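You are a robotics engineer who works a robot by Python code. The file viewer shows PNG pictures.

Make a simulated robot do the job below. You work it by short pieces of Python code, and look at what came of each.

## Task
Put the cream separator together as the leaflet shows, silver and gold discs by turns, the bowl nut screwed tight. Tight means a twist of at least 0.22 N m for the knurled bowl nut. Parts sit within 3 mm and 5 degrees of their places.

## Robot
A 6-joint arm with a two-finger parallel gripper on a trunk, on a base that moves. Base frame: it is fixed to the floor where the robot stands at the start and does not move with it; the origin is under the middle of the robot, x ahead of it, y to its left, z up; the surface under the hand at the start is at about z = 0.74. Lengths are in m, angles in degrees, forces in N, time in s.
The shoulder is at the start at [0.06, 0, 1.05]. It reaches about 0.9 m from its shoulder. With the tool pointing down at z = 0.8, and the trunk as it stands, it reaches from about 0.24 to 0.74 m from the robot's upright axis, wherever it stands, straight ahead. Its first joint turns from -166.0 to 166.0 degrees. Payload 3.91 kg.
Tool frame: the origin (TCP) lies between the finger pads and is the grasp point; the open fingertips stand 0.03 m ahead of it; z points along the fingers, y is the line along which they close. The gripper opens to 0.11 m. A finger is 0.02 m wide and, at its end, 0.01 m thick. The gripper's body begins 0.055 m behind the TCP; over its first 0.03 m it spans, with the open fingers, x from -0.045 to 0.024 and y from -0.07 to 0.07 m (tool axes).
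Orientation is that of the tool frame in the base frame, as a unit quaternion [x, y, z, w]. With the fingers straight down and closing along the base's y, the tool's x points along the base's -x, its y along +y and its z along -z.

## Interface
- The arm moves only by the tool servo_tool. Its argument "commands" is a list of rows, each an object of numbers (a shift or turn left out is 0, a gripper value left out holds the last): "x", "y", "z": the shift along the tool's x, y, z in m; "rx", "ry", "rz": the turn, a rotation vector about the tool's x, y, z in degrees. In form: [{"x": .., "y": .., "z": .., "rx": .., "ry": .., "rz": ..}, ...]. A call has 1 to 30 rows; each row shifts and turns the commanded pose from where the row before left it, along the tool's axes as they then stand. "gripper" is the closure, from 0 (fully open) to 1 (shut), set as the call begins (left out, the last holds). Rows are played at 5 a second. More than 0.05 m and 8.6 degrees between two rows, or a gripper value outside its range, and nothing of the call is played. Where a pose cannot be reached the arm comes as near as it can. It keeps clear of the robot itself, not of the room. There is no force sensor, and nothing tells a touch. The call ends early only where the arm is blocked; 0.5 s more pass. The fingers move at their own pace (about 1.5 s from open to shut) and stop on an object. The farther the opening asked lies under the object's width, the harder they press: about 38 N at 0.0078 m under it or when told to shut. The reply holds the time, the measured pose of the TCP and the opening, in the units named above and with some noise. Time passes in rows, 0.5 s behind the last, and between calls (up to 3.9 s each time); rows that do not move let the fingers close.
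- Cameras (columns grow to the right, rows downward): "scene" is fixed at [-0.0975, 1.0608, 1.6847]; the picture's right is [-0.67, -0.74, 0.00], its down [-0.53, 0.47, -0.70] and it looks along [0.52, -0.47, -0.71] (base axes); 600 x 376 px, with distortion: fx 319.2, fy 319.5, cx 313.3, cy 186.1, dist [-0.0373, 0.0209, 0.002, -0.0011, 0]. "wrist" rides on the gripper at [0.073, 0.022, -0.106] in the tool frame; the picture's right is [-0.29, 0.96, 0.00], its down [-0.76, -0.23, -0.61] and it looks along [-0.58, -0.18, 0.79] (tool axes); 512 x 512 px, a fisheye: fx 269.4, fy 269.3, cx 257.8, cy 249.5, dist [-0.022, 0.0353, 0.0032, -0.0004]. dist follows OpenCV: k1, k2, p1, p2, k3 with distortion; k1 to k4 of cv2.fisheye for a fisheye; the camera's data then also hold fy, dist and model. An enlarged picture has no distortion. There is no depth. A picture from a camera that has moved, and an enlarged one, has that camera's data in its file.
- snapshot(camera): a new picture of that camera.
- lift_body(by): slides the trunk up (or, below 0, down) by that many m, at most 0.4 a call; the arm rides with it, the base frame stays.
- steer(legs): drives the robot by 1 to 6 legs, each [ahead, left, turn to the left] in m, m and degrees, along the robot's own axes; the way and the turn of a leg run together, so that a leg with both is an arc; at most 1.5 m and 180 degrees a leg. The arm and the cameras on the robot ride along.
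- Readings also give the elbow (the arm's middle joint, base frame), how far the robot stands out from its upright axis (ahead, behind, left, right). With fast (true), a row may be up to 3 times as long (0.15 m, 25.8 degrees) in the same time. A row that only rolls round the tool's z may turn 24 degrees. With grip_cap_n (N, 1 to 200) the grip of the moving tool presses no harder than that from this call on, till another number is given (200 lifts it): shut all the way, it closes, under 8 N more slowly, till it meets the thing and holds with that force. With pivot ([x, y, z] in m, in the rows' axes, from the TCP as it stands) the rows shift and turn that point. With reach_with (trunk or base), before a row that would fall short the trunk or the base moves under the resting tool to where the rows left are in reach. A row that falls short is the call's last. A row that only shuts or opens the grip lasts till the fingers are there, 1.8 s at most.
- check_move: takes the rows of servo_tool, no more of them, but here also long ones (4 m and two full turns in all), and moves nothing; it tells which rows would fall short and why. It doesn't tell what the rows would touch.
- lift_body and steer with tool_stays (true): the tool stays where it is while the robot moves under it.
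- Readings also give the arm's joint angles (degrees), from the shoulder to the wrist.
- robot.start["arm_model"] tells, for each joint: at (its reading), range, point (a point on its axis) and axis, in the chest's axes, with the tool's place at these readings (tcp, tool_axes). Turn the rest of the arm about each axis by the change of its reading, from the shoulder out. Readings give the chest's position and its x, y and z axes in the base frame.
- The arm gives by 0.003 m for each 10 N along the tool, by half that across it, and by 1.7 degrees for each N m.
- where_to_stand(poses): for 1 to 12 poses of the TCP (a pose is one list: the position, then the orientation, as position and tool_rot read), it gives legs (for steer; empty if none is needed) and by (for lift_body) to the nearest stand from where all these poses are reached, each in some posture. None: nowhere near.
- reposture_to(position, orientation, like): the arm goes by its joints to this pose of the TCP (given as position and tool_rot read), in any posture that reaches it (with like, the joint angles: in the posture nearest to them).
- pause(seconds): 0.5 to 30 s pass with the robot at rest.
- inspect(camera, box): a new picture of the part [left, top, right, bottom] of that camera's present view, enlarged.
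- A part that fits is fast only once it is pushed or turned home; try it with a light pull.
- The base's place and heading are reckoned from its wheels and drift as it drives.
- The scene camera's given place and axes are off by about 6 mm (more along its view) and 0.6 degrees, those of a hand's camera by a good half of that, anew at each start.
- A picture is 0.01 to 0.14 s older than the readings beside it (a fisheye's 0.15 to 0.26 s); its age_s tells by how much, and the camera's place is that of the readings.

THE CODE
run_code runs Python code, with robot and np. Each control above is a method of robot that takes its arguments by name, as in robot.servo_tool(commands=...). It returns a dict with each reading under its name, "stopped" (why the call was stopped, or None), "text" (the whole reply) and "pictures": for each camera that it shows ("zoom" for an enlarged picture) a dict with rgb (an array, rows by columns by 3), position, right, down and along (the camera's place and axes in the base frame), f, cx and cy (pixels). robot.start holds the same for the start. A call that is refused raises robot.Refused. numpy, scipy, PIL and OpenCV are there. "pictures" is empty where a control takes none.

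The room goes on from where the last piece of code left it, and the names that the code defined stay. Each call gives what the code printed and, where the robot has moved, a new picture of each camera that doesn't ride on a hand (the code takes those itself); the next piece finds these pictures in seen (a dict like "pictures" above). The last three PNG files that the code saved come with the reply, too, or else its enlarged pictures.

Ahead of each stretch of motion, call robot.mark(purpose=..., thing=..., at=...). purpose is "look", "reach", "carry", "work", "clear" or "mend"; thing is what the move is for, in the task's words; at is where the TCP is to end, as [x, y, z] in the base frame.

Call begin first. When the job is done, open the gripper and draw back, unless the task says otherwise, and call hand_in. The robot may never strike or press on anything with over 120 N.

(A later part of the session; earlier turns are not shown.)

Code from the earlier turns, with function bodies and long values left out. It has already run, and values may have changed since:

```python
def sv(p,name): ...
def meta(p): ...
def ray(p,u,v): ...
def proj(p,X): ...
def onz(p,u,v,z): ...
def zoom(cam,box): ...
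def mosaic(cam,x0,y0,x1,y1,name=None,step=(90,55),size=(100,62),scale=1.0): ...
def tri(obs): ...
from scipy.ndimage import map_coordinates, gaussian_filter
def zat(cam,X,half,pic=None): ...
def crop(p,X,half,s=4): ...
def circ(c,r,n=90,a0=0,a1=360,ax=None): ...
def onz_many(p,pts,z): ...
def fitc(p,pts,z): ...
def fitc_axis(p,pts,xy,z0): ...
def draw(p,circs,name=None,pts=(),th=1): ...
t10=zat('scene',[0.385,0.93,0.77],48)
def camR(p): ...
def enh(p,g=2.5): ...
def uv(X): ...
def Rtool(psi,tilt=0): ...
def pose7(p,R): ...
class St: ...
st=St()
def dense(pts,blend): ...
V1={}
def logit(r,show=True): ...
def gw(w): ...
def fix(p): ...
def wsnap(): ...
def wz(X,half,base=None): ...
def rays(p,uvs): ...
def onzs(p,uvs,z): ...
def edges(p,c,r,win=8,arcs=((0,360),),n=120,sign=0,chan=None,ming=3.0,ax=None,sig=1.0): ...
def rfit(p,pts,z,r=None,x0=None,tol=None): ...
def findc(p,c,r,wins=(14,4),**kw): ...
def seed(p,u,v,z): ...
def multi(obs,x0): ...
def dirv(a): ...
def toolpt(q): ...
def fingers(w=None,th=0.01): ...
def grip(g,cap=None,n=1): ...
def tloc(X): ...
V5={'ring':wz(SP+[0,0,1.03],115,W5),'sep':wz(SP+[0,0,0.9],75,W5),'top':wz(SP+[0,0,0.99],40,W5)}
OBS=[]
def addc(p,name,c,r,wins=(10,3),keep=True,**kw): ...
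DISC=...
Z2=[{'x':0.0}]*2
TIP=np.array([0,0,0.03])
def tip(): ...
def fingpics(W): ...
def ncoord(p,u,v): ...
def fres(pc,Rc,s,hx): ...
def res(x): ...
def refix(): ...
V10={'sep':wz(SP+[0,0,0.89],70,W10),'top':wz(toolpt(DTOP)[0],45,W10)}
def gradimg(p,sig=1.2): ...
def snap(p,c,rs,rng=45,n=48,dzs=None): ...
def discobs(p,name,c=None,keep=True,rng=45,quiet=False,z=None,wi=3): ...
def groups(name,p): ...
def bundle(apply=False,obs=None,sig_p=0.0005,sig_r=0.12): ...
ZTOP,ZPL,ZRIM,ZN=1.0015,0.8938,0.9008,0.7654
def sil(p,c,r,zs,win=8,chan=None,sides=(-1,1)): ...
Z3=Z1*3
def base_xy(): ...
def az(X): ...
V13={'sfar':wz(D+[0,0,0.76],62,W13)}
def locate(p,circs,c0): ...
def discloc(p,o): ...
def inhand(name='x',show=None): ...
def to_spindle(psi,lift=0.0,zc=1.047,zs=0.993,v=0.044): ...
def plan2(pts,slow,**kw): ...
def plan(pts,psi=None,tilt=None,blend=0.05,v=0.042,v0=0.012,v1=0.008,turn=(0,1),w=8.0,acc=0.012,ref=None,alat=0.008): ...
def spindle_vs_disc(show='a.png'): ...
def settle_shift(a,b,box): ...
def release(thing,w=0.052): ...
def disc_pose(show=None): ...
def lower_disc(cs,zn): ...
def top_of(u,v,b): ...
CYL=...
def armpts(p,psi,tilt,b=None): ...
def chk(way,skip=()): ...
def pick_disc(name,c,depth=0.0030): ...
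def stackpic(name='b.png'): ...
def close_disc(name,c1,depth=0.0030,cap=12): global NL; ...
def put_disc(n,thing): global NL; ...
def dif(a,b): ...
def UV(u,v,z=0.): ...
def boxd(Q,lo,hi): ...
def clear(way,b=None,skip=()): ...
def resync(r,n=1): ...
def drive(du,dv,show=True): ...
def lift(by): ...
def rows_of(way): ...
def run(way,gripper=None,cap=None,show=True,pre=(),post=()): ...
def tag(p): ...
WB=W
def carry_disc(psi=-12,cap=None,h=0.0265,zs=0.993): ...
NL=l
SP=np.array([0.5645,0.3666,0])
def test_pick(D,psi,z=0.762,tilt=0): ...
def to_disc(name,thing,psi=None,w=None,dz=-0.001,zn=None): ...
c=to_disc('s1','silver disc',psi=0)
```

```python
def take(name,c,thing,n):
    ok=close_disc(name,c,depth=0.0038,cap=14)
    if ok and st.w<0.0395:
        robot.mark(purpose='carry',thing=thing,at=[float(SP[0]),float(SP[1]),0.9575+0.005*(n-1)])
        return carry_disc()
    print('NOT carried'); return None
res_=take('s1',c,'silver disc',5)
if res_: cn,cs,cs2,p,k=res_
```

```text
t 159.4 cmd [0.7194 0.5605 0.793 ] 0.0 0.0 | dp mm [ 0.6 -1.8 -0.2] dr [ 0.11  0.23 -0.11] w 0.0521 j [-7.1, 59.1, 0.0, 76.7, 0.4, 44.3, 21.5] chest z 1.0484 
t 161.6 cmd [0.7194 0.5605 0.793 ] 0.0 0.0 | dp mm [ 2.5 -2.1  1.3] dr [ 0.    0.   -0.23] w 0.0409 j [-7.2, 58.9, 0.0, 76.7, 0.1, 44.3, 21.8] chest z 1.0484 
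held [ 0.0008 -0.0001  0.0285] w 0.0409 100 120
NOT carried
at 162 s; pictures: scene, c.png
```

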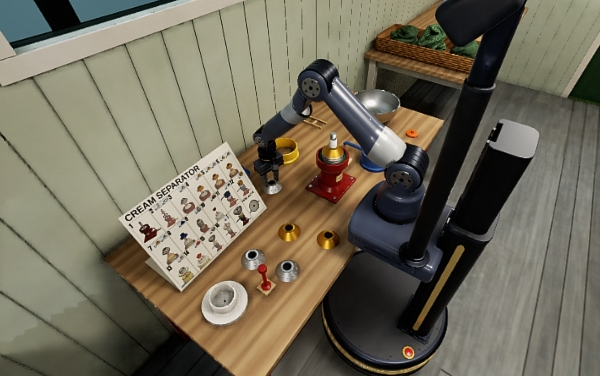

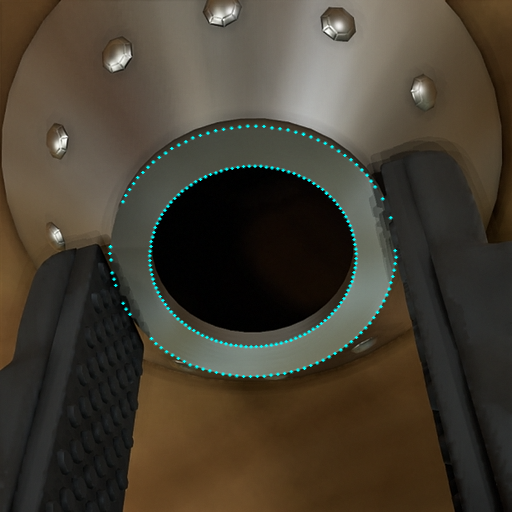

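```python
sv_=(st.p.copy(),st.psi,st.tilt)
st.p,st.psi,st.tilt=np.array([0.4196,0.4543,0.7934]),75.0,0.0; S0=np.array([0.563,0.3713,0]); NL0=np.array([0.0009,0,0.0285])
n0=toolpt(NL0)[0]; d=np.r_[(n0-S0)[:2],0]; d/=np.linalg.norm(d)
w_=plan([np.r_[n0[:2],0.967],S0+0.085*d+[0,0,1.047],S0+[0,0,1.047],S0+[0,0,0.993]],psi=43,ref=NL0,blend=[0.08,0.06,0.018],turn=(0.08,0.8),v=0.044,v0=0.008,alat=0.009)
st.p,st.psi,st.tilt=sv_
for q,a_,b_ in w_:
    n=q+Rtool(a_,b_)@NL0; print(round(np.linalg.norm((n-S0)[:2]),4),round(n[2]-0.0265,4),round(a_,1))
print([ (l['t'],l['w']) for l in st.log if 89<l['t']<98])
```

```text
0.1655 0.7499 75.0
0.1655 0.7695 75.0
0.1655 0.7973 73.3
0.1655 0.8331 70.1
0.1651 0.8756 65.6
0.1592 0.9173 60.5
0.1466 0.9512 56.1
0.1281 0.9775 52.3
0.1017 1.0004 48.5
0.0731 1.0152 45.5
0.0457 1.0204 43.4
0.0236 1.0205 43.0
0.0087 1.0188 43.0
0.0013 1.0109 43.0
0.0 0.9953 43.0
0.0 0.9775 43.0
0.0 0.9665 43.0
[(90.3, 0.0523), (90.8, 0.0523), (92.4, 0.0409), (96.3, 0.0217), (97.2, 0.0517)]
at 162 s; pictures: none, as the robot has not moved
```

```python
def studphase(p,c):
    out=[]
    g=p['rgb'].astype(float).mean(2); hp=np.abs(gaussian_filter(g,1.0)-gaussian_filter(g,4.0)); hp=gaussian_filter(hp,2.5)
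    a=np.arange(0,360,1.0); best=None
    for r in np.arange(0.030,0.0365,0.0005):
        z=c[2]-0.0026-(r-0.021)*1.165+0.0005
        q=proj(p,circ([c[0],c[1],z],r,360)); v=map_coordinates(hp,[q[:,1],q[:,0]],order=1); v=np.minimum(v,np.percentile(v,90))
        F=(v*np.exp(1j*12*np.radians(a))).sum()
        if best is None or abs(F)>best[0]: best=(abs(F),r,np.degrees(np.angle(F))/12%30)
    return np.round(best,3)
for V,nm in ((V1,'sfar'),(V13,'sfar'),(V5,'s1'),(V5,'s2'),(V10,'s2'),(V5,'s3'),(V10,'s3'),(V5,'s4'),(V10,'s4')):
    p=V[nm]; k=[o[2] for o in OBS if o[0] is p and o[1]==nm+'_no'][0]; cc,_,_=rfit(p,k,0.7655); print(nm,studphase(p,cc))
```

```text
sfar [1281.974    0.032   24.42 ]
sfar [1260.47     0.032   24.598]
s1 [1463.462    0.032   20.412]
s2 [1796.951    0.032   14.55 ]
s2 [1418.938    0.032   14.358]
s3 [1013.531    0.032    7.278]
s3 [1226.311    0.032    7.77 ]
s4 [1354.515    0.032   21.561]
s4 [1367.54     0.032   21.886]
at 162 s; pictures: none, as the robot has not moved
```

```python
def regrip(name,dpsi):
    global NL
    c0=toolpt(NL)[0]; way=[(np.r_[c0[:2],st.p[2]],st.psi+dpsi,st.tilt)]; cl=clear(way); print(cl); assert all(v[0]>0.005 for v in cl.values())
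    grip(gw(0.050)); run(way); grip(1.0,cap=14,n=2)
    c0=toolpt([0,0,0.0283])[0]; p=wz(c0,62); o=discobs(p,name,c=c0,rng=50,quiet=True,keep=False); c2=discloc(p,o); NL=tloc(c2); print('held',NL,'w',st.w,len(o[0][2]),len(o[1][2]))
    draw(p,[],'c.png',pts=np.vstack([o[0][2],o[1][2]]))
    return 0.038<st.w<0.0395 and NL[2]<0.0288 and abs(NL[0])<0.0065
robot.mark(purpose='reach',thing='silver disc',at=[float(a) for a in st.p])
ok=regrip('s1',-22); print(ok)
if ok:
    robot.mark(purpose='carry',thing='silver disc',at=[float(SP[0]),float(SP[1]),0.978])
    cn,cs,cs2,p,k=carry_disc()
```

```text
{'leaflet': (0.025, 'body'), 'table': (0.033, 'tip')}
t 162.2 cmd [0.7194 0.5605 0.793 ] 0.0 0.0 | dp mm [ 1.9 -2.3 -0.7] dr [ 0.    0.11 -0.23] w 0.0499 j [-7.2, 59.1, 0.0, 76.6, 0.1, 44.3, 21.8] chest z 1.0483 
t 163.1 cmd [0.7186 0.5604 0.793 ] -22.0 0.0 | dp mm [ 1.3 -2.4  0.1] dr [ 0.2  -0.16 -0.37] w 0.0499 j [-7.2, 58.9, 0.0, 77.1, 0.3, 43.9, 43.9] chest z 1.0484 
t 164.8 cmd [0.7186 0.5604 0.793 ] -22.0 0.0 | dp mm [ 1.  -2.   1.8] dr [ 0.    0.   -0.26] w 0.0387 j [-7.3, 58.8, 0.0, 76.9, 0.0, 44.3, 44.1] chest z 1.0484 
held [-0.0015 -0.0001  0.0285] w 0.0387 91 120
True
23 rows; every row is in reach {'leaflet': (0.024, 'body'), 'table': (0.041, 'tip')}
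t 170.5 cmd [0.5631 0.367  1.0215] -12.0 0.0 | dp mm [ 0.7 -1.7 -1. ] dr [-0.22  0.14 -0.4 ] w 0.0384 j [15.1, 10.3, 0.0, 107.9, -0.2, 61.7, 11.9] chest z 1.0462 
neck [0.565  0.3665 0.993 ] r 0.02092 92 local [-0.002  -0.0001  0.0285] | top [0.5643 0.3666 1.0015] r 0.00893 120 by size [0.5648 0.3663 1.0006]
at 171 s; pictures: scene, c.png, a.png
```

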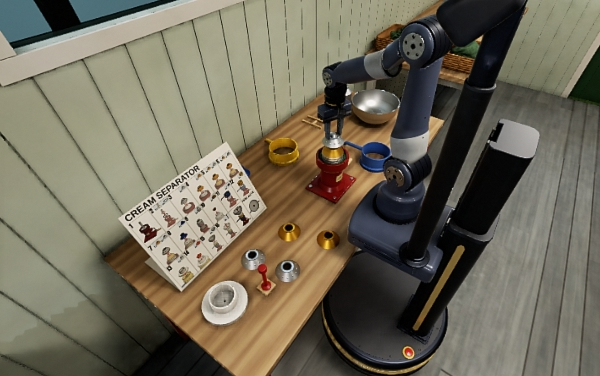

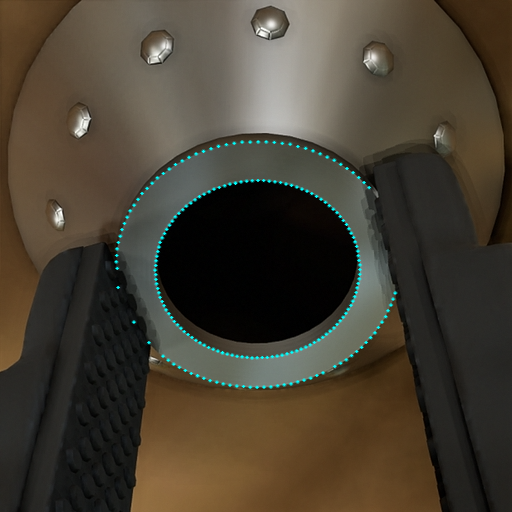

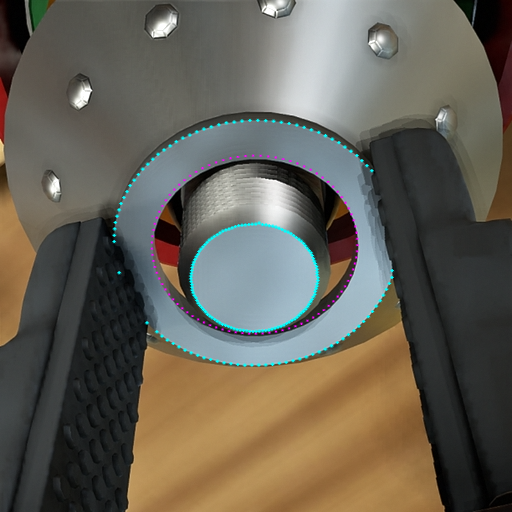

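```python
put_disc(5,'silver disc')
c=to_disc('g2','gold disc')
stackpic('c.png');
```

```text
t 171.8 cmd [0.5626 0.367  0.9779] -12.0 0.0 | dp mm [ 1.5 -1.7  0. ] dr [-0.23  0.02 -0.4 ] w 0.0384 j [15.3, 14.8, 0.0, 111.7, -0.2, 53.4, 11.7] chest z 1.0463 
t 172.3 cmd [0.5626 0.367  0.9779] -12.0 0.0 | dp mm [ 1.6 -1.4 -0.3] dr [-0.23  0.02 -0.4 ] w 0.0521 j [15.2, 14.9, 0.0, 111.7, -0.2, 53.3, 11.8] chest z 1.0462 
22 rows; every row is in reach {'spindle': (0.046, 'body'), 'table': (0.034, 'tip')}
t 177.2 cmd [0.4883 0.6501 0.7944] 37.5 0.0 | dp mm [ 0.8 -2.8 -1.2] dr [ 0.04 -0.11 -0.03] w 0.0521 j [-34.5, 47.7, 0.0, 106.5, -0.3, 25.7, 12.0] chest z 1.0478 
g2 id 71 [0.4889 0.652  0.7669] [0.4889 0.652 ] r 0.02095 0.01514 120 120
disc at [0.4891 0.6521 0.7666] local [-0.0018  0.0011  0.0278]
at 177 s; pictures: scene, b.png, a.png, c.png
```

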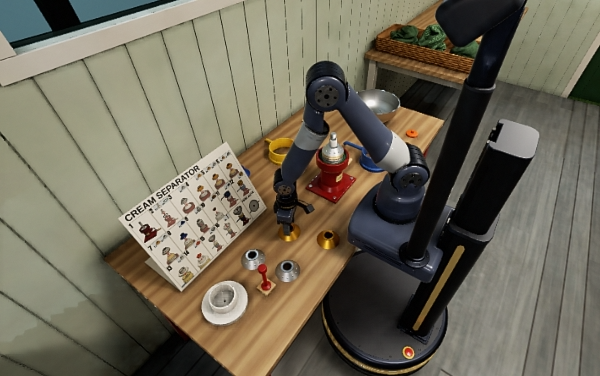

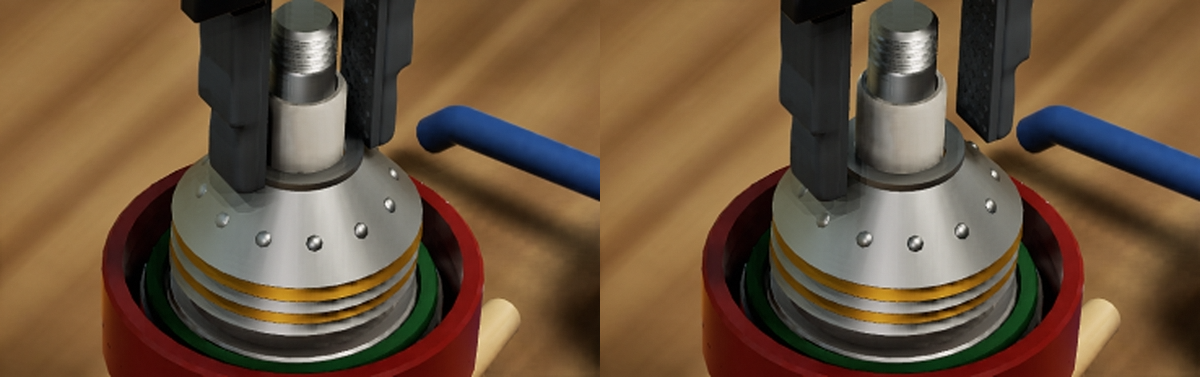

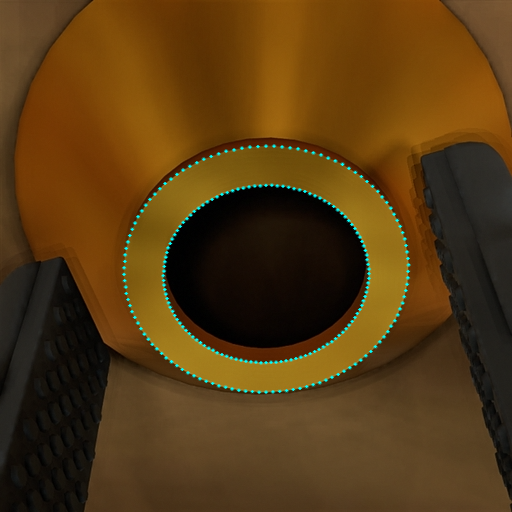

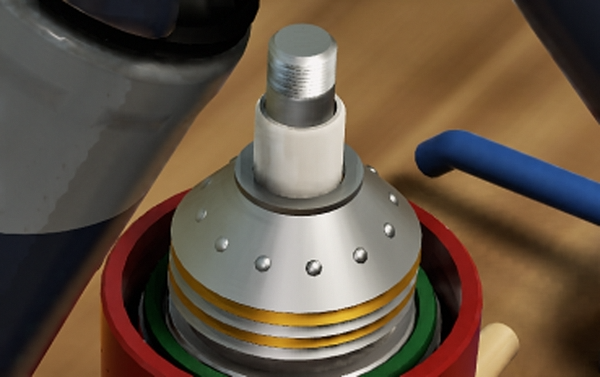

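```python
def take(name,c,thing,n,dpsi=-22):
    ok=close_disc(name,c,depth=0.0036,cap=14)
    if ok and st.w>0.0397: ok=regrip(name,dpsi)
    if ok:
        robot.mark(purpose='carry',thing=thing,at=[float(SP[0]),float(SP[1]),0.9575+0.005*(n-1)])
        return carry_disc()
    print('NOT carried'); return None
for k_ in ('s3','s4','g3'): DISC[k_][1]+=0.0018
res_=take('g2',c,'gold disc',6)
if res_: cn,cs,cs2,p,k=res_
```

```text
t 177.7 cmd [0.4891 0.6521 0.793 ] 37.5 0.0 | dp mm [ 1.8 -2.3 -0.9] dr [ 0.04 -0.11 -0.03] w 0.0521 j [-34.6, 48.0, 0.0, 105.9, -0.3, 26.0, 12.1] chest z 1.0478 
t 179.8 cmd [0.4891 0.6521 0.793 ] 37.5 0.0 | dp mm [ 1.5 -1.4  1.4] dr [ 0.    0.   -0.18] w 0.0384 j [-34.5, 47.8, 0.0, 105.9, 0.2, 26.3, 11.7] chest z 1.0478 
held [ 0.0016 -0.0001  0.0285] w 0.0384 83 120
24 rows; every row is in reach {'table': (0.041, 'tip')}
t 185.1 cmd [0.5661 0.3664 1.0215] -12.0 0.0 | dp mm [ 0.  -2.3 -0.9] dr [-0.09  0.24 -0.29] w 0.0384 j [15.4, 10.7, 0.0, 107.4, 0.0, 62.1, 11.3] chest z 1.0478 
neck [0.5646 0.3666 0.993 ] r 0.02100 87 local [ 0.0015 -0.0001  0.0285] | top [0.5646 0.367  1.0015] r 0.00900 120 by size [0.5645 0.367  1.0016]
at 185 s; pictures: scene, c.png, a.png
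```

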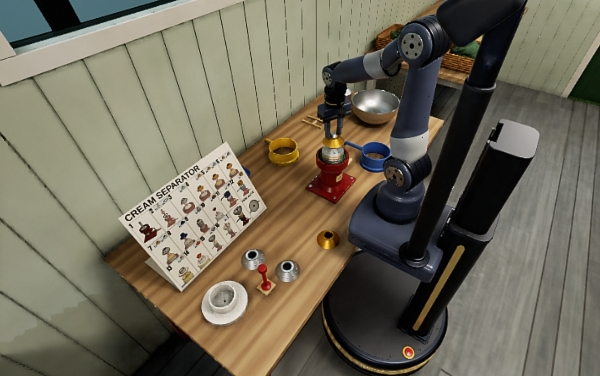

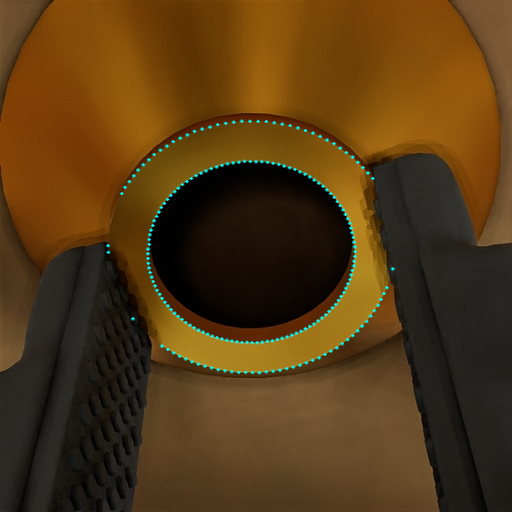

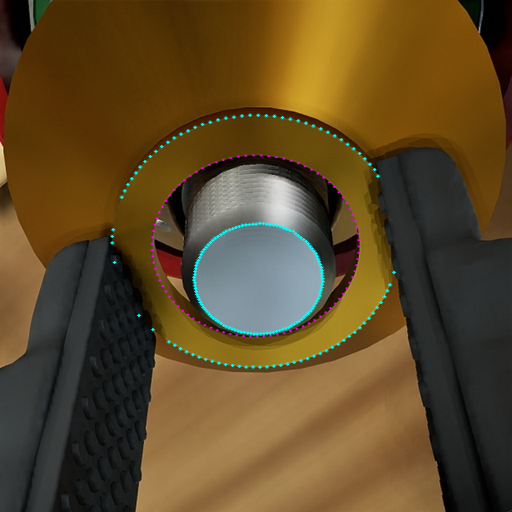

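```python
put_disc(6,'gold disc')
tp=zat('scene',[0.3591,0.8492,0.79],22); sv(tp,'c.png')
print(onz(t10,477,203,0.74),[onz(t10,477,194,z) for z in (0.748,0.75,0.752)])
print(tri([(t10,446,24),(WB,476,124)]), onz(WB,438,112,0.756))
```

```text
t 186.2 cmd [0.5661 0.3668 0.9836] -12.0 0.0 | dp mm [ 1.1 -0.5  0.1] dr [-0.09  0.24 -0.29] w 0.0384 j [15.2, 14.7, 0.0, 110.5, 0.0, 55.1, 11.5] chest z 1.0478 
t 186.8 cmd [0.5661 0.3668 0.9836] -12.0 0.0 | dp mm [-0.1 -1.2  0.6] dr [ 0.22 -0.14 -0.17] w 0.0522 j [15.6, 14.5, 0.0, 110.9, 0.5, 54.6, 11.0] chest z 1.0478 
[0.3345 0.8646 0.74  ] [array([0.3346, 0.8635, 0.748 ]), array([0.3337, 0.8639, 0.75  ]), array([0.3328, 0.8643, 0.752 ])]
(array([0.3633, 0.8466, 0.8547]), [0.0004, 0.0004]) [0.3657 0.839  0.756 ]
at 187 s; pictures: scene, a.png, b.png, c.png
```

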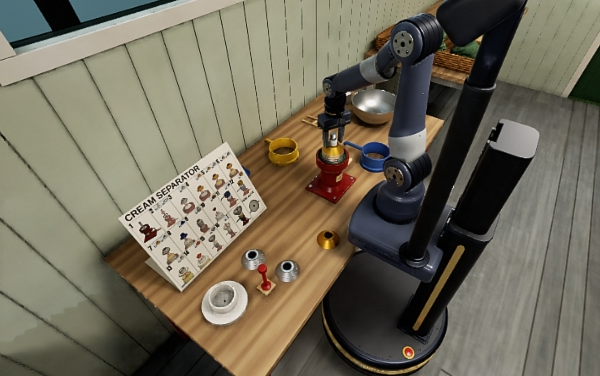

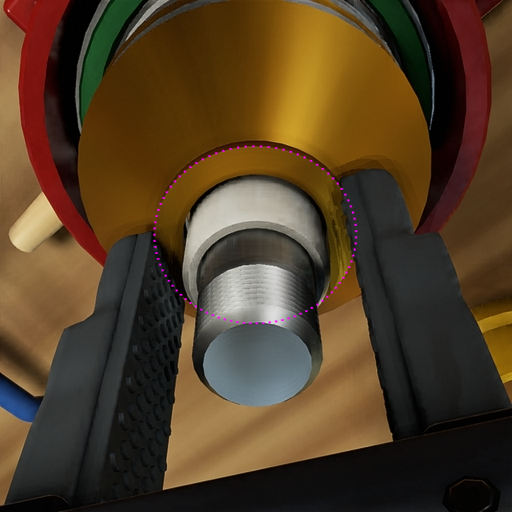

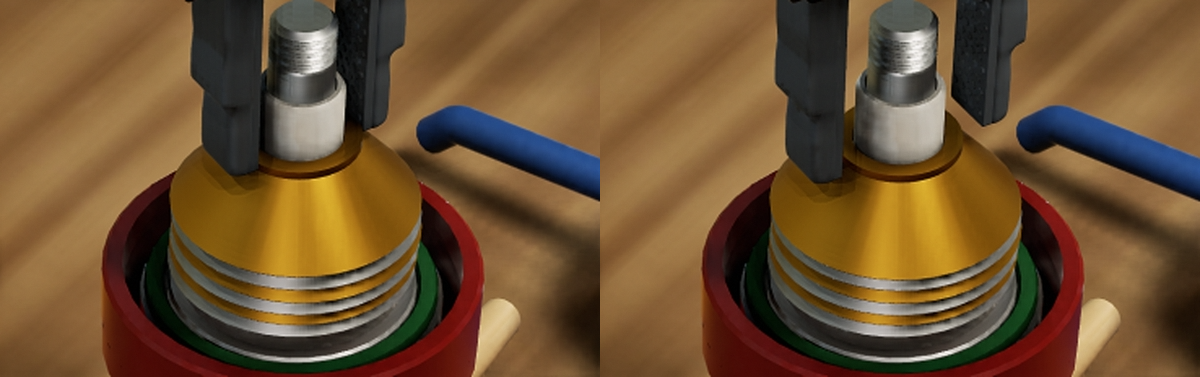

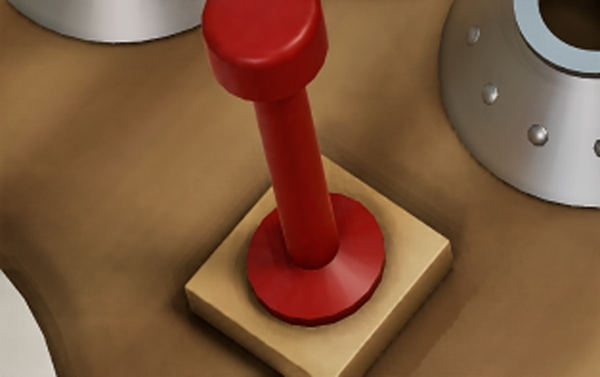

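```python
CYL['plug']=[0.365,0.843,0.014,0.857]
c=to_disc('s3','silver disc',psi=35)
```

```text
23 rows; every row is in reach {'plug': (0.045, 'body'), 'table': (0.034, 'tip')}
t 191.9 cmd [0.4813 0.8149 0.7944] 35.0 0.0 | dp mm [ 0.3 -0.1 -0.4] dr [ 0.07 -0.22  0.17] w 0.0522 j [-47.5, 58.2, 0.0, 78.4, -0.1, 43.1, 27.1] chest z 1.0486 
s3 id 77 [0.481  0.8132 0.7669] [0.481  0.8132] r 0.02084 0.01507 115 120
disc at [0.4815 0.8133 0.7659] local [ 0.0007 -0.0014  0.0285]
at 192 s; pictures: scene, a.png
```

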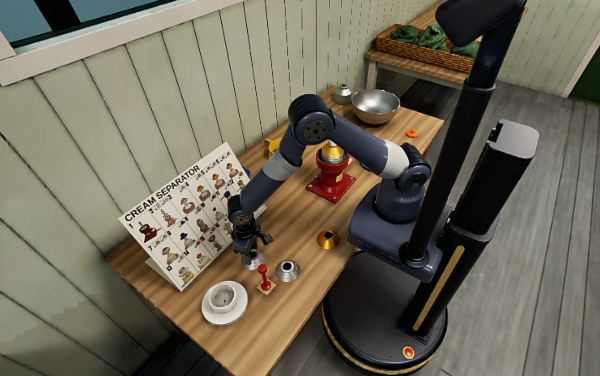

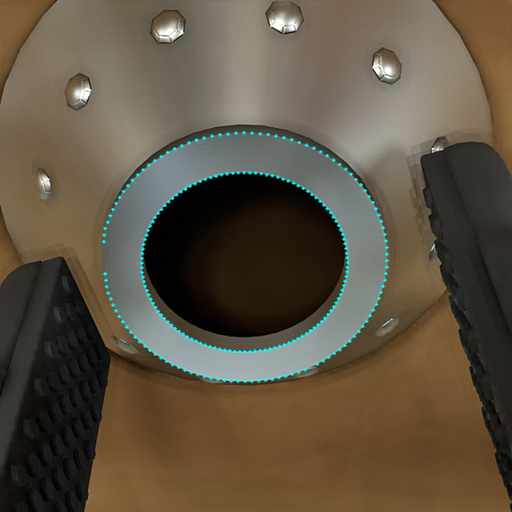

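```python
res_=take('s3',c,'silver disc',7)
if res_: cn,cs,cs2,p,k=res_
```

```text
t 192.4 cmd [0.4821 0.8137 0.7923] 35.0 0.0 | dp mm [ 1.5 -0.6  0.7] dr [ 0.07 -0.22  0.17] w 0.0522 j [-47.4, 58.2, 0.0, 78.7, -0.1, 42.8, 26.9] chest z 1.0486 
t 194.1 cmd [0.4821 0.8137 0.7923] 35.0 0.0 | dp mm [ 1.2 -0.7  3.1] dr [ 0.03 -0.11  0.17] w 0.0411 j [-47.4, 58.2, 0.0, 78.4, -0.1, 43.2, 27.0] chest z 1.0486 
held [ 0.0005 -0.0001  0.0287] w 0.0411 104 119
{'plug': (0.029, 'cam'), 'table': (0.032, 'tip')}
t 194.9 cmd [0.4821 0.8137 0.7923] 35.0 0.0 | dp mm [ 2.6 -0.2  0.4] dr [-0.07 -0.14  0.17] w 0.05 j [-47.4, 58.3, 0.0, 78.5, -0.1, 43.1, 27.0] chest z 1.0486 
t 195.6 cmd [0.4818 0.8134 0.7923] 13.0 0.0 | dp mm [ 2.8 -0.2  0.1] dr [-0.23 -0.03 -0.26] w 0.05 j [-47.4, 58.4, 0.0, 78.4, -0.2, 43.3, 49.4] chest z 1.0486 
t 197.2 cmd [0.4818 0.8134 0.7923] 13.0 0.0 | dp mm [ 2.1 -0.7  1.6] dr [ 0.13 -0.1  -0.03] w 0.0385 j [-47.4, 58.1, 0.0, 78.6, 0.0, 43.1, 49.0] chest z 1.0486 
held [-0.0008 -0.0002  0.0287] w 0.0385 91 120
25 rows; every row is in reach {'plug': (0.036, 'cam'), 'table': (0.04, 'tip')}
t 202.7 cmd [0.5638 0.3669 1.0217] -12.0 0.0 | dp mm [-1.  -2.  -0.4] dr [-0.24 -0.09  0.07] w 0.0384 j [15.2, 10.2, 0.0, 108.1, -0.2, 61.8, 11.4] chest z 1.0473 
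neck [0.5646 0.3666 0.993 ] r 0.02102 90 local [-0.0009 -0.0002  0.0287] | top [0.5653 0.3672 1.0015] r 0.00897 120 by size [0.5655 0.3671 1.0011]
at 203 s; pictures: scene, c.png, a.png
```

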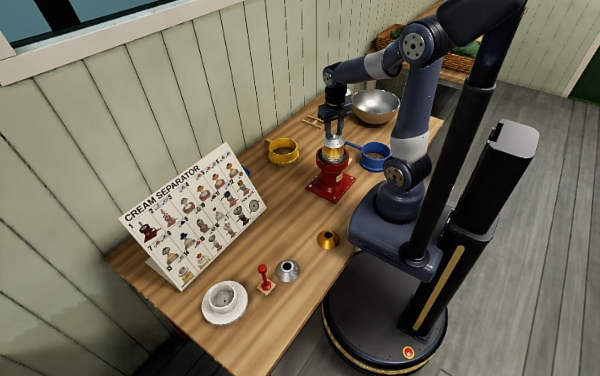

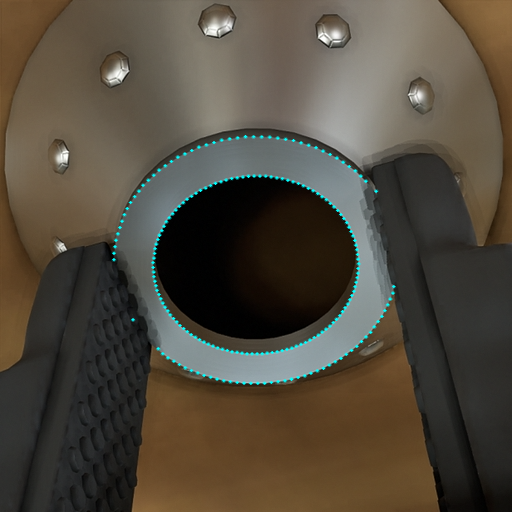

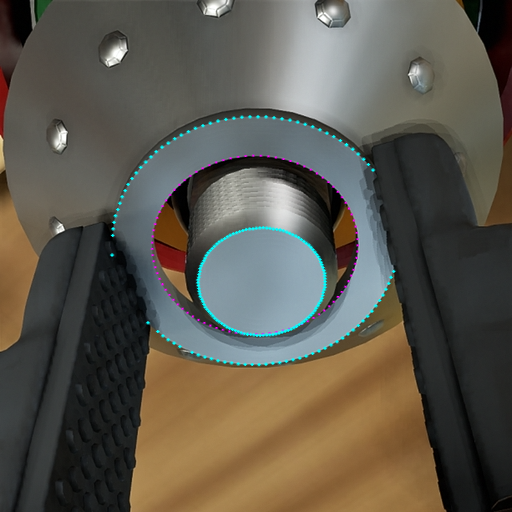

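```python
put_disc(7,'silver disc')
for ps in (-8,0,8,14,22,30,36,45):
    print(ps,[test_pick(np.array(DISC['g3'])+d,ps,z=z)[0][:90] for d,z in (([0,0],0.7615),(-0.003*dirv(58)[:2],0.7605))])
```

```text
t 203.9 cmd [0.5646 0.3675 0.9884] -12.0 0.0 | dp mm [ 1.  -2.7 -1.4] dr [-0.24 -0.09  0.07] w 0.0384 j [15.1, 14.0, 0.0, 110.6, -0.2, 55.5, 11.5] chest z 1.0473 
t 204.5 cmd [0.5646 0.3675 0.9884] -12.0 0.0 | dp mm [-1.  -2.5 -2.1] dr [ 0.2  -0.25 -0.06] w 0.0524 j [15.5, 13.7, 0.0, 110.9, 0.3, 55.1, 10.9] chest z 1.0473 
-8 ["would fall short: row 17, 18 (row 17: the arm would meet the robot's body; short by 0.018 ", "would fall short: row 16, 17, 18 (row 16: the arm would meet the robot's body; short by 0."]
0 ['every row is in reach', 'every row is in reach']
8 ['every row is in reach', 'every row is in reach']
14 ['every row is in reach', 'every row is in reach']
22 ['every row is in reach', 'every row is in reach']
30 ['every row is in reach', 'every row is in reach']
36 ['every row is in reach', 'every row is in reach']
45 ['every row is in reach', 'every row is in reach']
at 205 s; pictures: scene, a.png, b.png
```

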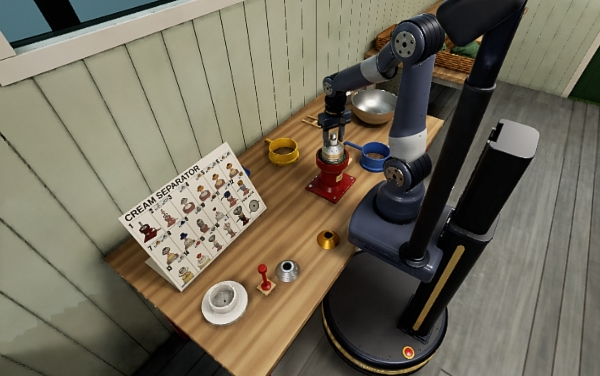

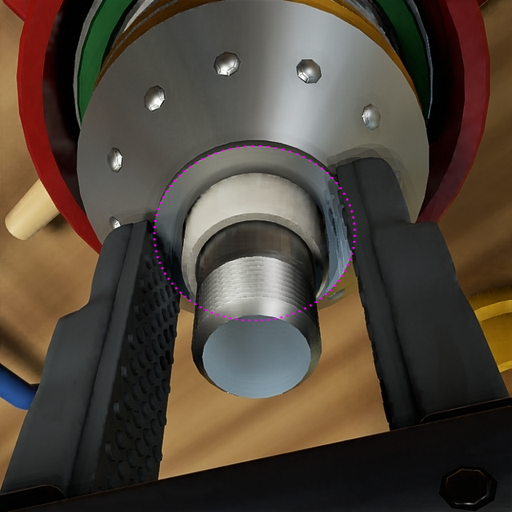

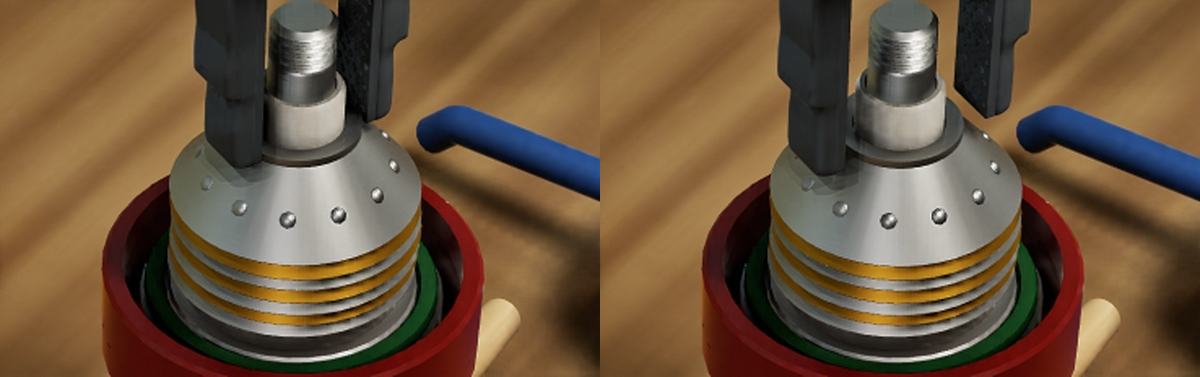

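```python
DISC['g3'][1]-=0.001
c=to_disc('g3','gold disc',psi=32)
```

```text
21 rows; every row is in reach {'table': (0.034, 'tip')}
t 209.2 cmd [0.3695 0.5679 0.7944] 32.0 0.0 | dp mm [-0.6 -0.4 -0.2] dr [ 0.17 -0.19 -0.2 ] w 0.0524 j [-43.4, 42.4, 0.0, 131.0, -0.2, 6.4, 26.4] chest z 1.0474 
g3 id 86 [0.3689 0.5682 0.7669] [0.3689 0.5682] r 0.02083 0.01506 120 120
disc at [0.3695 0.5683 0.7659] local [-0.0003  0.0004  0.0285]
at 209 s; pictures: scene, a.png
```

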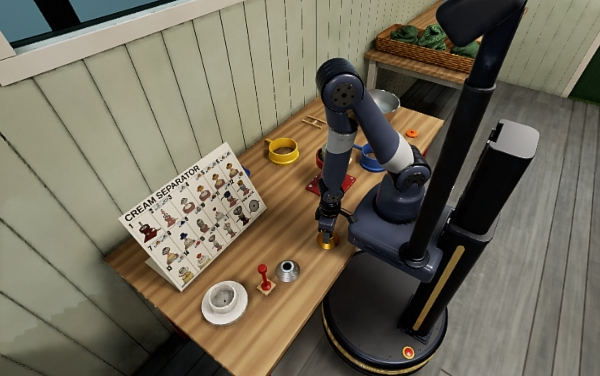

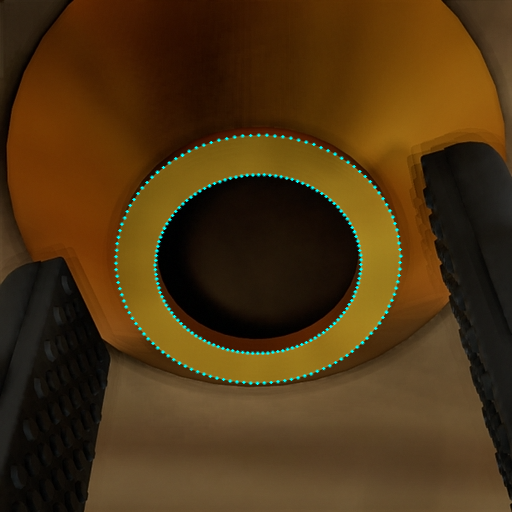

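```python
res_=take('g3',c,'gold disc',8)
if res_: cn,cs,cs2,p,k=res_
```

```text
t 209.7 cmd [0.3695 0.5679 0.7923] 32.0 0.0 | dp mm [-0.5 -1.9 -0.2] dr [ 0.14 -0.08 -0.2 ] w 0.0524 j [-43.6, 42.8, 0.0, 131.0, -0.2, 6.0, 26.6] chest z 1.0474 
t 211.8 cmd [0.3695 0.5679 0.7923] 32.0 0.0 | dp mm [ 0.  -0.7  3. ] dr [ 0.14 -0.08 -0.2 ] w 0.039 j [-43.5, 42.3, 0.0, 130.9, -0.2, 6.8, 26.6] chest z 1.0474 
held [-0.0006 -0.0002  0.0289] w 0.039 95 120
NOT carried
at 212 s; pictures: scene, c.png
```

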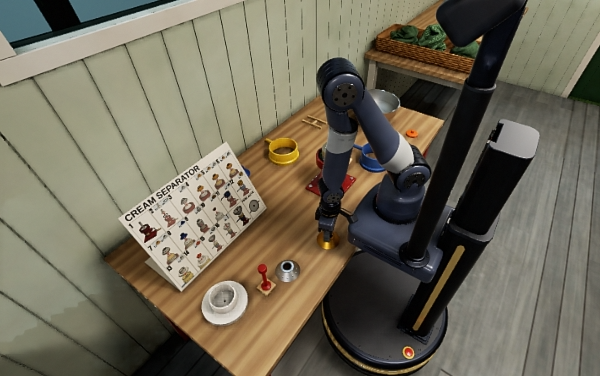

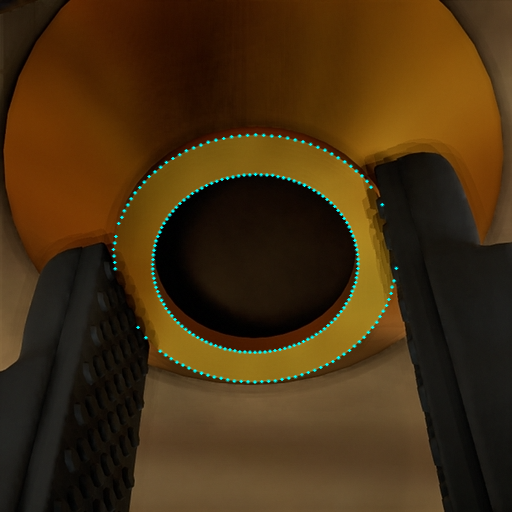

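```python
robot.mark(purpose='carry',thing='gold disc',at=[float(SP[0]),float(SP[1]),0.993])
run(plan([tip()+[0,0,0.024]],ref=TIP,v=0.014,v0=0.003,v1=0.01),post=Z2)
l,W=inhand(show='c.png')
if st.w>0.038 and l[2]<0.0288:
    NL=l; cn,cs,cs2,p,k=carry_disc()
```

```text
t 213.3 cmd [0.3695 0.5679 0.8163] 32.0 0.0 | dp mm [ 0.6 -0.6  1.5] dr [-0.08 -0.14 -0.31] w 0.0384 j [-43.6, 36.6, 0.0, 131.6, -0.7, 11.8, 27.1] chest z 1.0474 
in hand [ 0.001  -0.      0.0281] 88 120
23 rows; every row is in reach {}
t 218.4 cmd [0.5655 0.3664 1.0211] -12.0 0.0 | dp mm [-0.5 -1.7 -2.4] dr [ 0.13  0.1  -0.05] w 0.0384 j [15.3, 10.5, 0.0, 107.8, 0.0, 61.8, 11.4] chest z 1.0474 
neck [0.5646 0.3666 0.993 ] r 0.02102 92 local [ 0.0008 -0.      0.0281] | top [0.5659 0.3665 1.0015] r 0.00906 120 by size [0.5654 0.3667 1.0024]
at 218 s; pictures: scene, c.png, a.png
```

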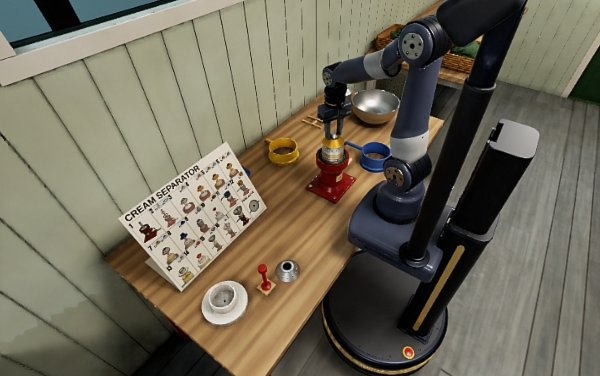

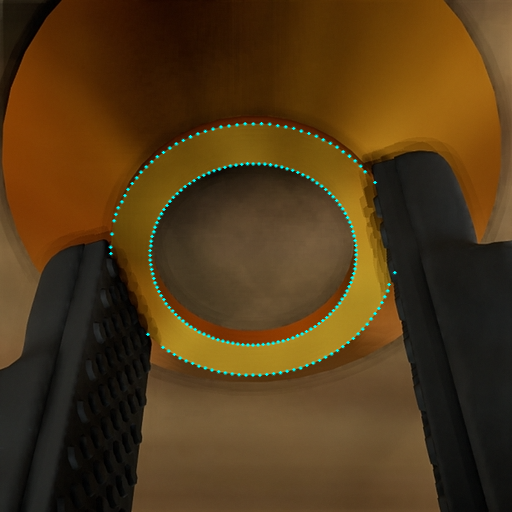

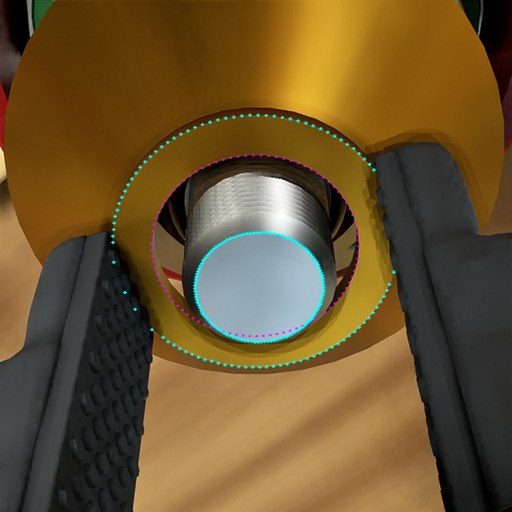

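```python
put_disc(8,'gold disc')
SP=np.array([0.565,0.3668,0]); DISC['s4'][1]-=0.0015
c=to_disc('s4','silver disc',psi=100)
```

```text
t 219.5 cmd [0.5664 0.3665 0.9937] -12.0 0.0 | dp mm [-0.4 -1.7 -0.8] dr [ 0.13  0.1  -0.05] w 0.0384 j [15.4, 13.5, 0.0, 109.9, 0.0, 56.7, 11.3] chest z 1.0474 
t 220.1 cmd [0.5664 0.3665 0.9937] -12.0 0.0 | dp mm [-0.8 -2.1 -1.1] dr [ 0.01  0.11 -0.05] w 0.0522 j [15.4, 13.5, 0.0, 110.0, 0.0, 56.7, 11.3] chest z 1.0474 
28 rows; every row is in reach {'plug': (0.031, 'body'), 'table': (0.034, 'tip')}
t 226.2 cmd [0.3683 0.753  0.7944] 100.0 0.0 | dp mm [-0.1  0.3 -0.5] dr [ 0.06  0.25 -0.18] w 0.0522 j [-57.6, 49.7, 0.0, 100.0, 0.5, 30.2, -28.0] chest z 1.0472 
s4 id 93 [0.3689 0.7533 0.7669] [0.3689 0.7533] r 0.02081 0.01504 105 119
disc at [0.3689 0.754  0.7657] local [-0.0008 -0.0008  0.0287]
at 226 s; pictures: scene, b.png, a.png
```

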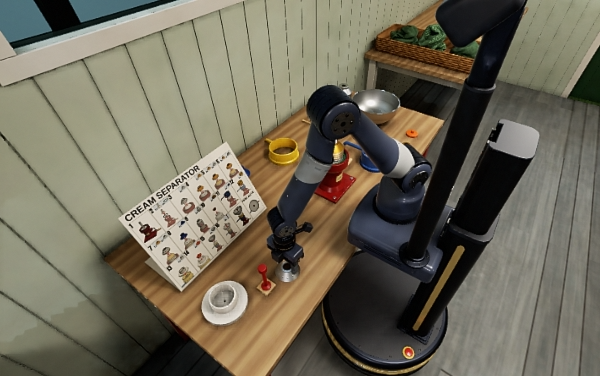

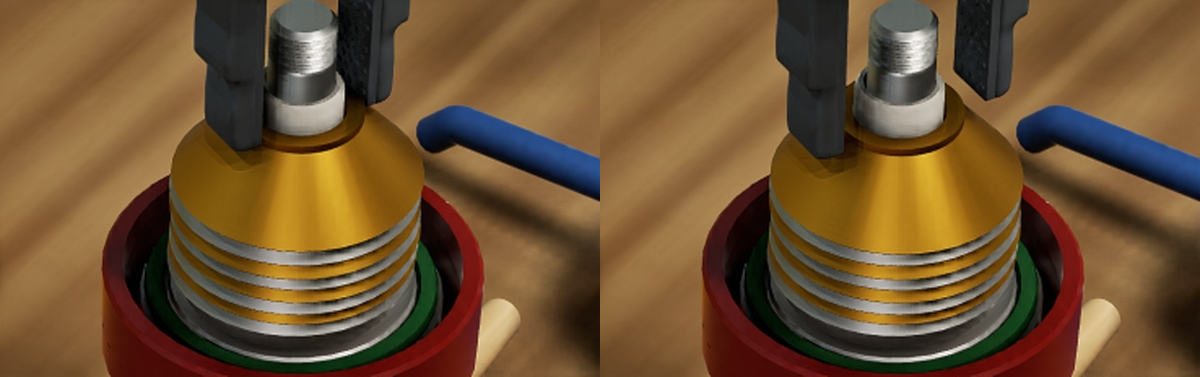

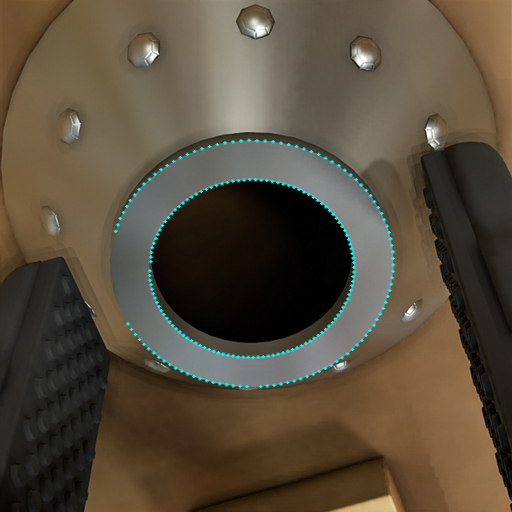

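```python
ok=close_disc('s4',c,depth=0.0032,cap=14)
if st.w>0.0397 and st.w<0.0425: ok=regrip('s4',-22)
if ok:
    robot.mark(purpose='carry',thing='silver disc',at=[float(SP[0]),float(SP[1]),0.998])
    cn,cs,cs2,p,k=carry_disc(psi=15)
```

```text
t 226.7 cmd [0.3683 0.753  0.7925] 100.0 0.0 | dp mm [-0.  -1.4  0.6] dr [ 0.06  0.25 -0.18] w 0.0522 j [-57.6, 49.9, 0.0, 100.0, 0.5, 30.0, -28.1] chest z 1.0472 
t 228.5 cmd [0.3683 0.753  0.7925] 100.0 0.0 | dp mm [ 0.5 -1.3  1.6] dr [ 0.16  0.01 -0.18] w 0.0401 j [-57.7, 49.7, 0.0, 100.1, 0.3, 29.9, -27.9] chest z 1.0472 
held [-0.001  -0.0002  0.0287] w 0.0401 101 119
{'plug': (0.027, 'body'), 'table': (0.032, 'tip')}
t 229.3 cmd [0.3683 0.753  0.7925] 100.0 0.0 | dp mm [ 0.1 -0.4 -0.4] dr [ 0.07  0.09 -0.18] w 0.0503 j [-57.7, 49.9, 0.0, 100.1, 0.2, 29.8, -27.8] chest z 1.0472 
t 230.0 cmd [0.3683 0.754  0.7925] 78.0 0.0 | dp mm [-0.5  0.1 -0.4] dr [ 0.09  0.07 -0.5 ] w 0.0503 j [-57.9, 50.0, 0.0, 99.8, 0.0, 30.0, -5.1] chest z 1.0472 
t 231.7 cmd [0.3683 0.754  0.7925] 78.0 0.0 | dp mm [-0.1 -0.9  2.3] dr [ 0.    0.   -0.02] w 0.0401 j [-57.8, 49.8, 0.0, 99.7, 0.0, 30.4, -5.7] chest z 1.0472 
held [-0.0002 -0.      0.0286] w 0.0401 97 118
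at 232 s; pictures: scene, c.png
```

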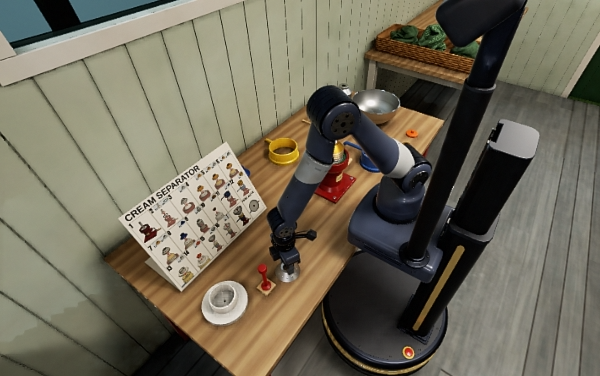

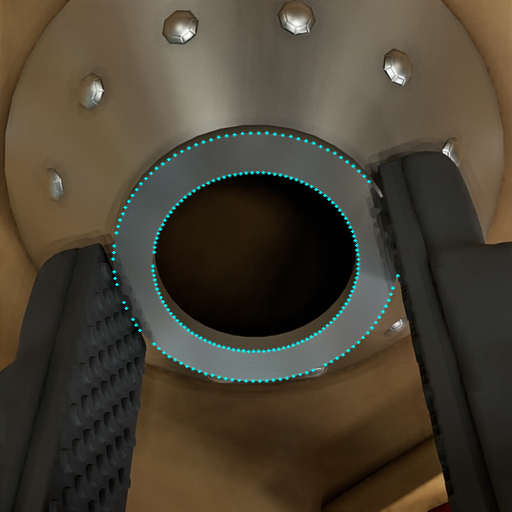

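```python
robot.mark(purpose='carry',thing='silver disc',at=[float(SP[0]),float(SP[1]),0.998])
run(plan([tip()+[0,0,0.015]],ref=TIP,v=0.012,v0=0.003,v1=0.01),post=Z3)
l,W=inhand(show='c.png')
```

```text
t 232.9 cmd [0.3683 0.754  0.8075] 78.0 0.0 | dp mm [ 1.4 -2.1  0.6] dr [-0.07  0.09 -0.02] w 0.0401 j [-57.7, 47.7, 0.0, 100.2, 0.0, 32.1, -5.8] chest z 1.0472 
in hand [-0.0002 -0.      0.0285] 95 120
at 233 s; pictures: scene, c.png
```

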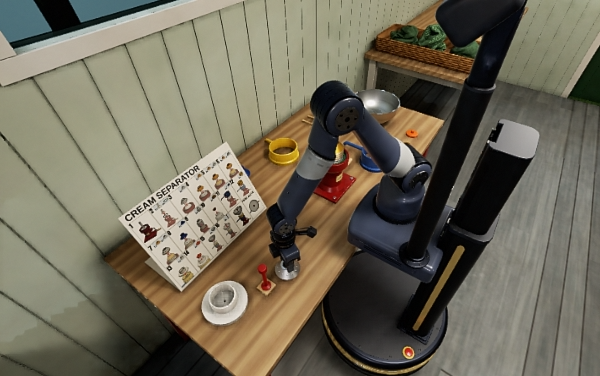

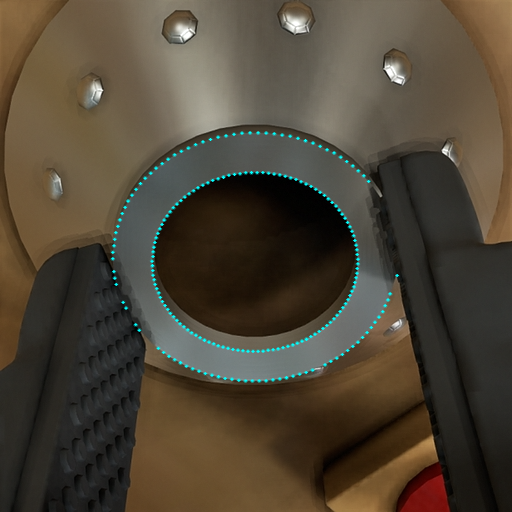

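```python
robot.mark(purpose='reach',thing='silver disc',at=[0.3683,0.754,0.7925])
run(plan([tip()-[0,0,0.0148]],ref=TIP,v=0.010,v0=0.006,v1=0.004))
ok=regrip('s4',11); print(ok)
if 0.038<st.w<0.0395 and NL[2]<0.029:
    robot.mark(purpose='carry',thing='silver disc',at=[float(SP[0]),float(SP[1]),0.998])
    cn,cs,cs2,p,k=carry_disc(psi=20)
```

```text
t 233.8 cmd [0.3683 0.754  0.7927] 78.0 0.0 | dp mm [ 0.4 -1.8  1.6] dr [ 0.    0.   -0.02] w 0.0401 j [-57.7, 49.8, 0.0, 99.8, 0.0, 30.3, -5.8] chest z 1.0474 
{'plug': (0.03, 'body'), 'table': (0.033, 'tip')}
t 234.3 cmd [0.3683 0.754  0.7927] 78.0 0.0 | dp mm [ 1.4 -3.1  0.1] dr [-0.07  0.09 -0.02] w 0.0497 j [-57.6, 50.0, 0.0, 99.9, 0.0, 30.1, -5.8] chest z 1.0471 
t 235.0 cmd [0.3684 0.7542 0.7927] 89.0 0.0 | dp mm [ 1.  -3.2  0.5] dr [-0.16  0.   -0.05] w 0.0497 j [-57.7, 50.0, 0.0, 99.8, -0.1, 30.2, -16.4] chest z 1.0472 
t 236.9 cmd [0.3684 0.7542 0.7927] 89.0 0.0 | dp mm [ 0.6 -1.8  1.4] dr [ 0.    0.   -0.13] w 0.0382 j [-57.7, 49.8, 0.0, 100.0, 0.1, 30.1, -16.7] chest z 1.0472 
held [-0.0013 -0.0001  0.0286] w 0.0382 88 119
True
24 rows; every row is in reach {'plug': (0.03, 'body'), 'table': (0.04, 'tip')}
t 242.5 cmd [0.5638 0.3665 1.0216] 20.0 0.0 | dp mm [-1.1 -1.2  0.1] dr [-0.13  0.09  0.04] w 0.0382 j [15.3, 10.1, 0.0, 108.0, -0.1, 62.1, -20.8] chest z 1.0469 
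neck [0.565  0.3668 0.993 ] r 0.02098 92 local [-0.0013 -0.0001  0.0286] | top [0.5659 0.3679 1.0015] r 0.00899 120 by size [0.566  0.3679 1.0013]
at 243 s; pictures: scene, c.png, a.png
```

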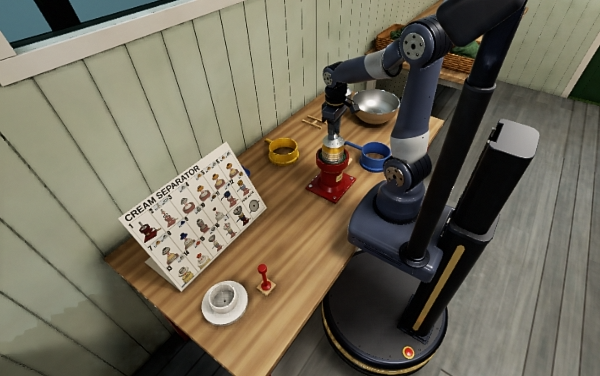

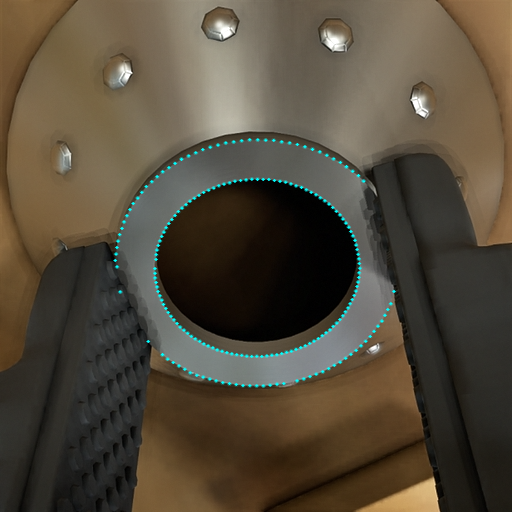

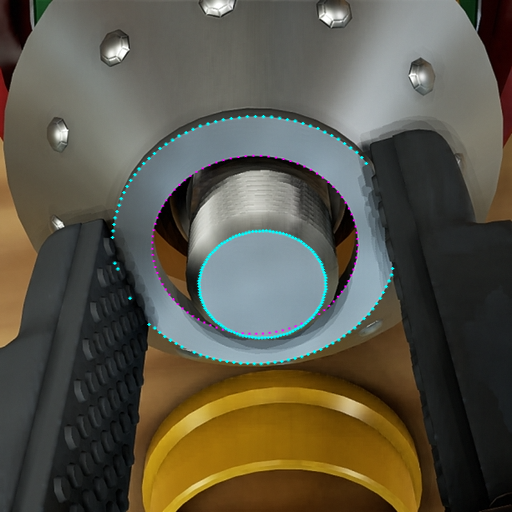

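```python
put_disc(9,'silver disc')
p=V5['bd']; s=4/3
cb,rb,kb=findc(p,seed(p,(1372-1152)*s,(577-384)*s,0.739),0.0415,wins=(16,3),chan=[-1,0,1],sign=-1); print('base',cb,rb,len(kb))
print('top outer',fitc_axis(p,[((x-1152)*s,(y-384)*s) for x,y in [(1388,567),(1486,555),(1445,521),(1430,602)]],cb[:2],0.78))
print('top inner',fitc_axis(p,[((x-1152)*s,(y-384)*s) for x,y in [(1403,567),(1472,557),(1443,533),(1432,591)]],cb[:2],0.78))
big=crop(p,cb+[0,0,0.02],(170,130),3); big['rgb']=enh(big); sv(big,'c.png'); BDP=big
```

```text
t 243.5 cmd [0.5647 0.3675 0.9985] 20.0 0.0 | dp mm [-0.9 -2.1  0.2] dr [-0.13  0.09  0.04] w 0.0382 j [15.2, 12.7, 0.0, 109.8, -0.1, 57.6, -20.6] chest z 1.0469 
t 244.2 cmd [0.5647 0.3675 0.9985] 20.0 0.0 | dp mm [-1.3 -2.2  0.7] dr [-0.11 -0.02 -0.3 ] w 0.0522 j [15.2, 12.5, 0.0, 109.9, -0.1, 57.7, -20.1] chest z 1.0469 
base [0.8741 0.6199 0.739 ] 0.04148891051965956 99
top outer (array([0.7734, 0.0211]), np.float64(0.00040406595411228083))
top inner (array([0.7736, 0.015 ]), np.float64(0.00017811172833899318))
at 244 s; pictures: scene, a.png, b.png, c.png
```

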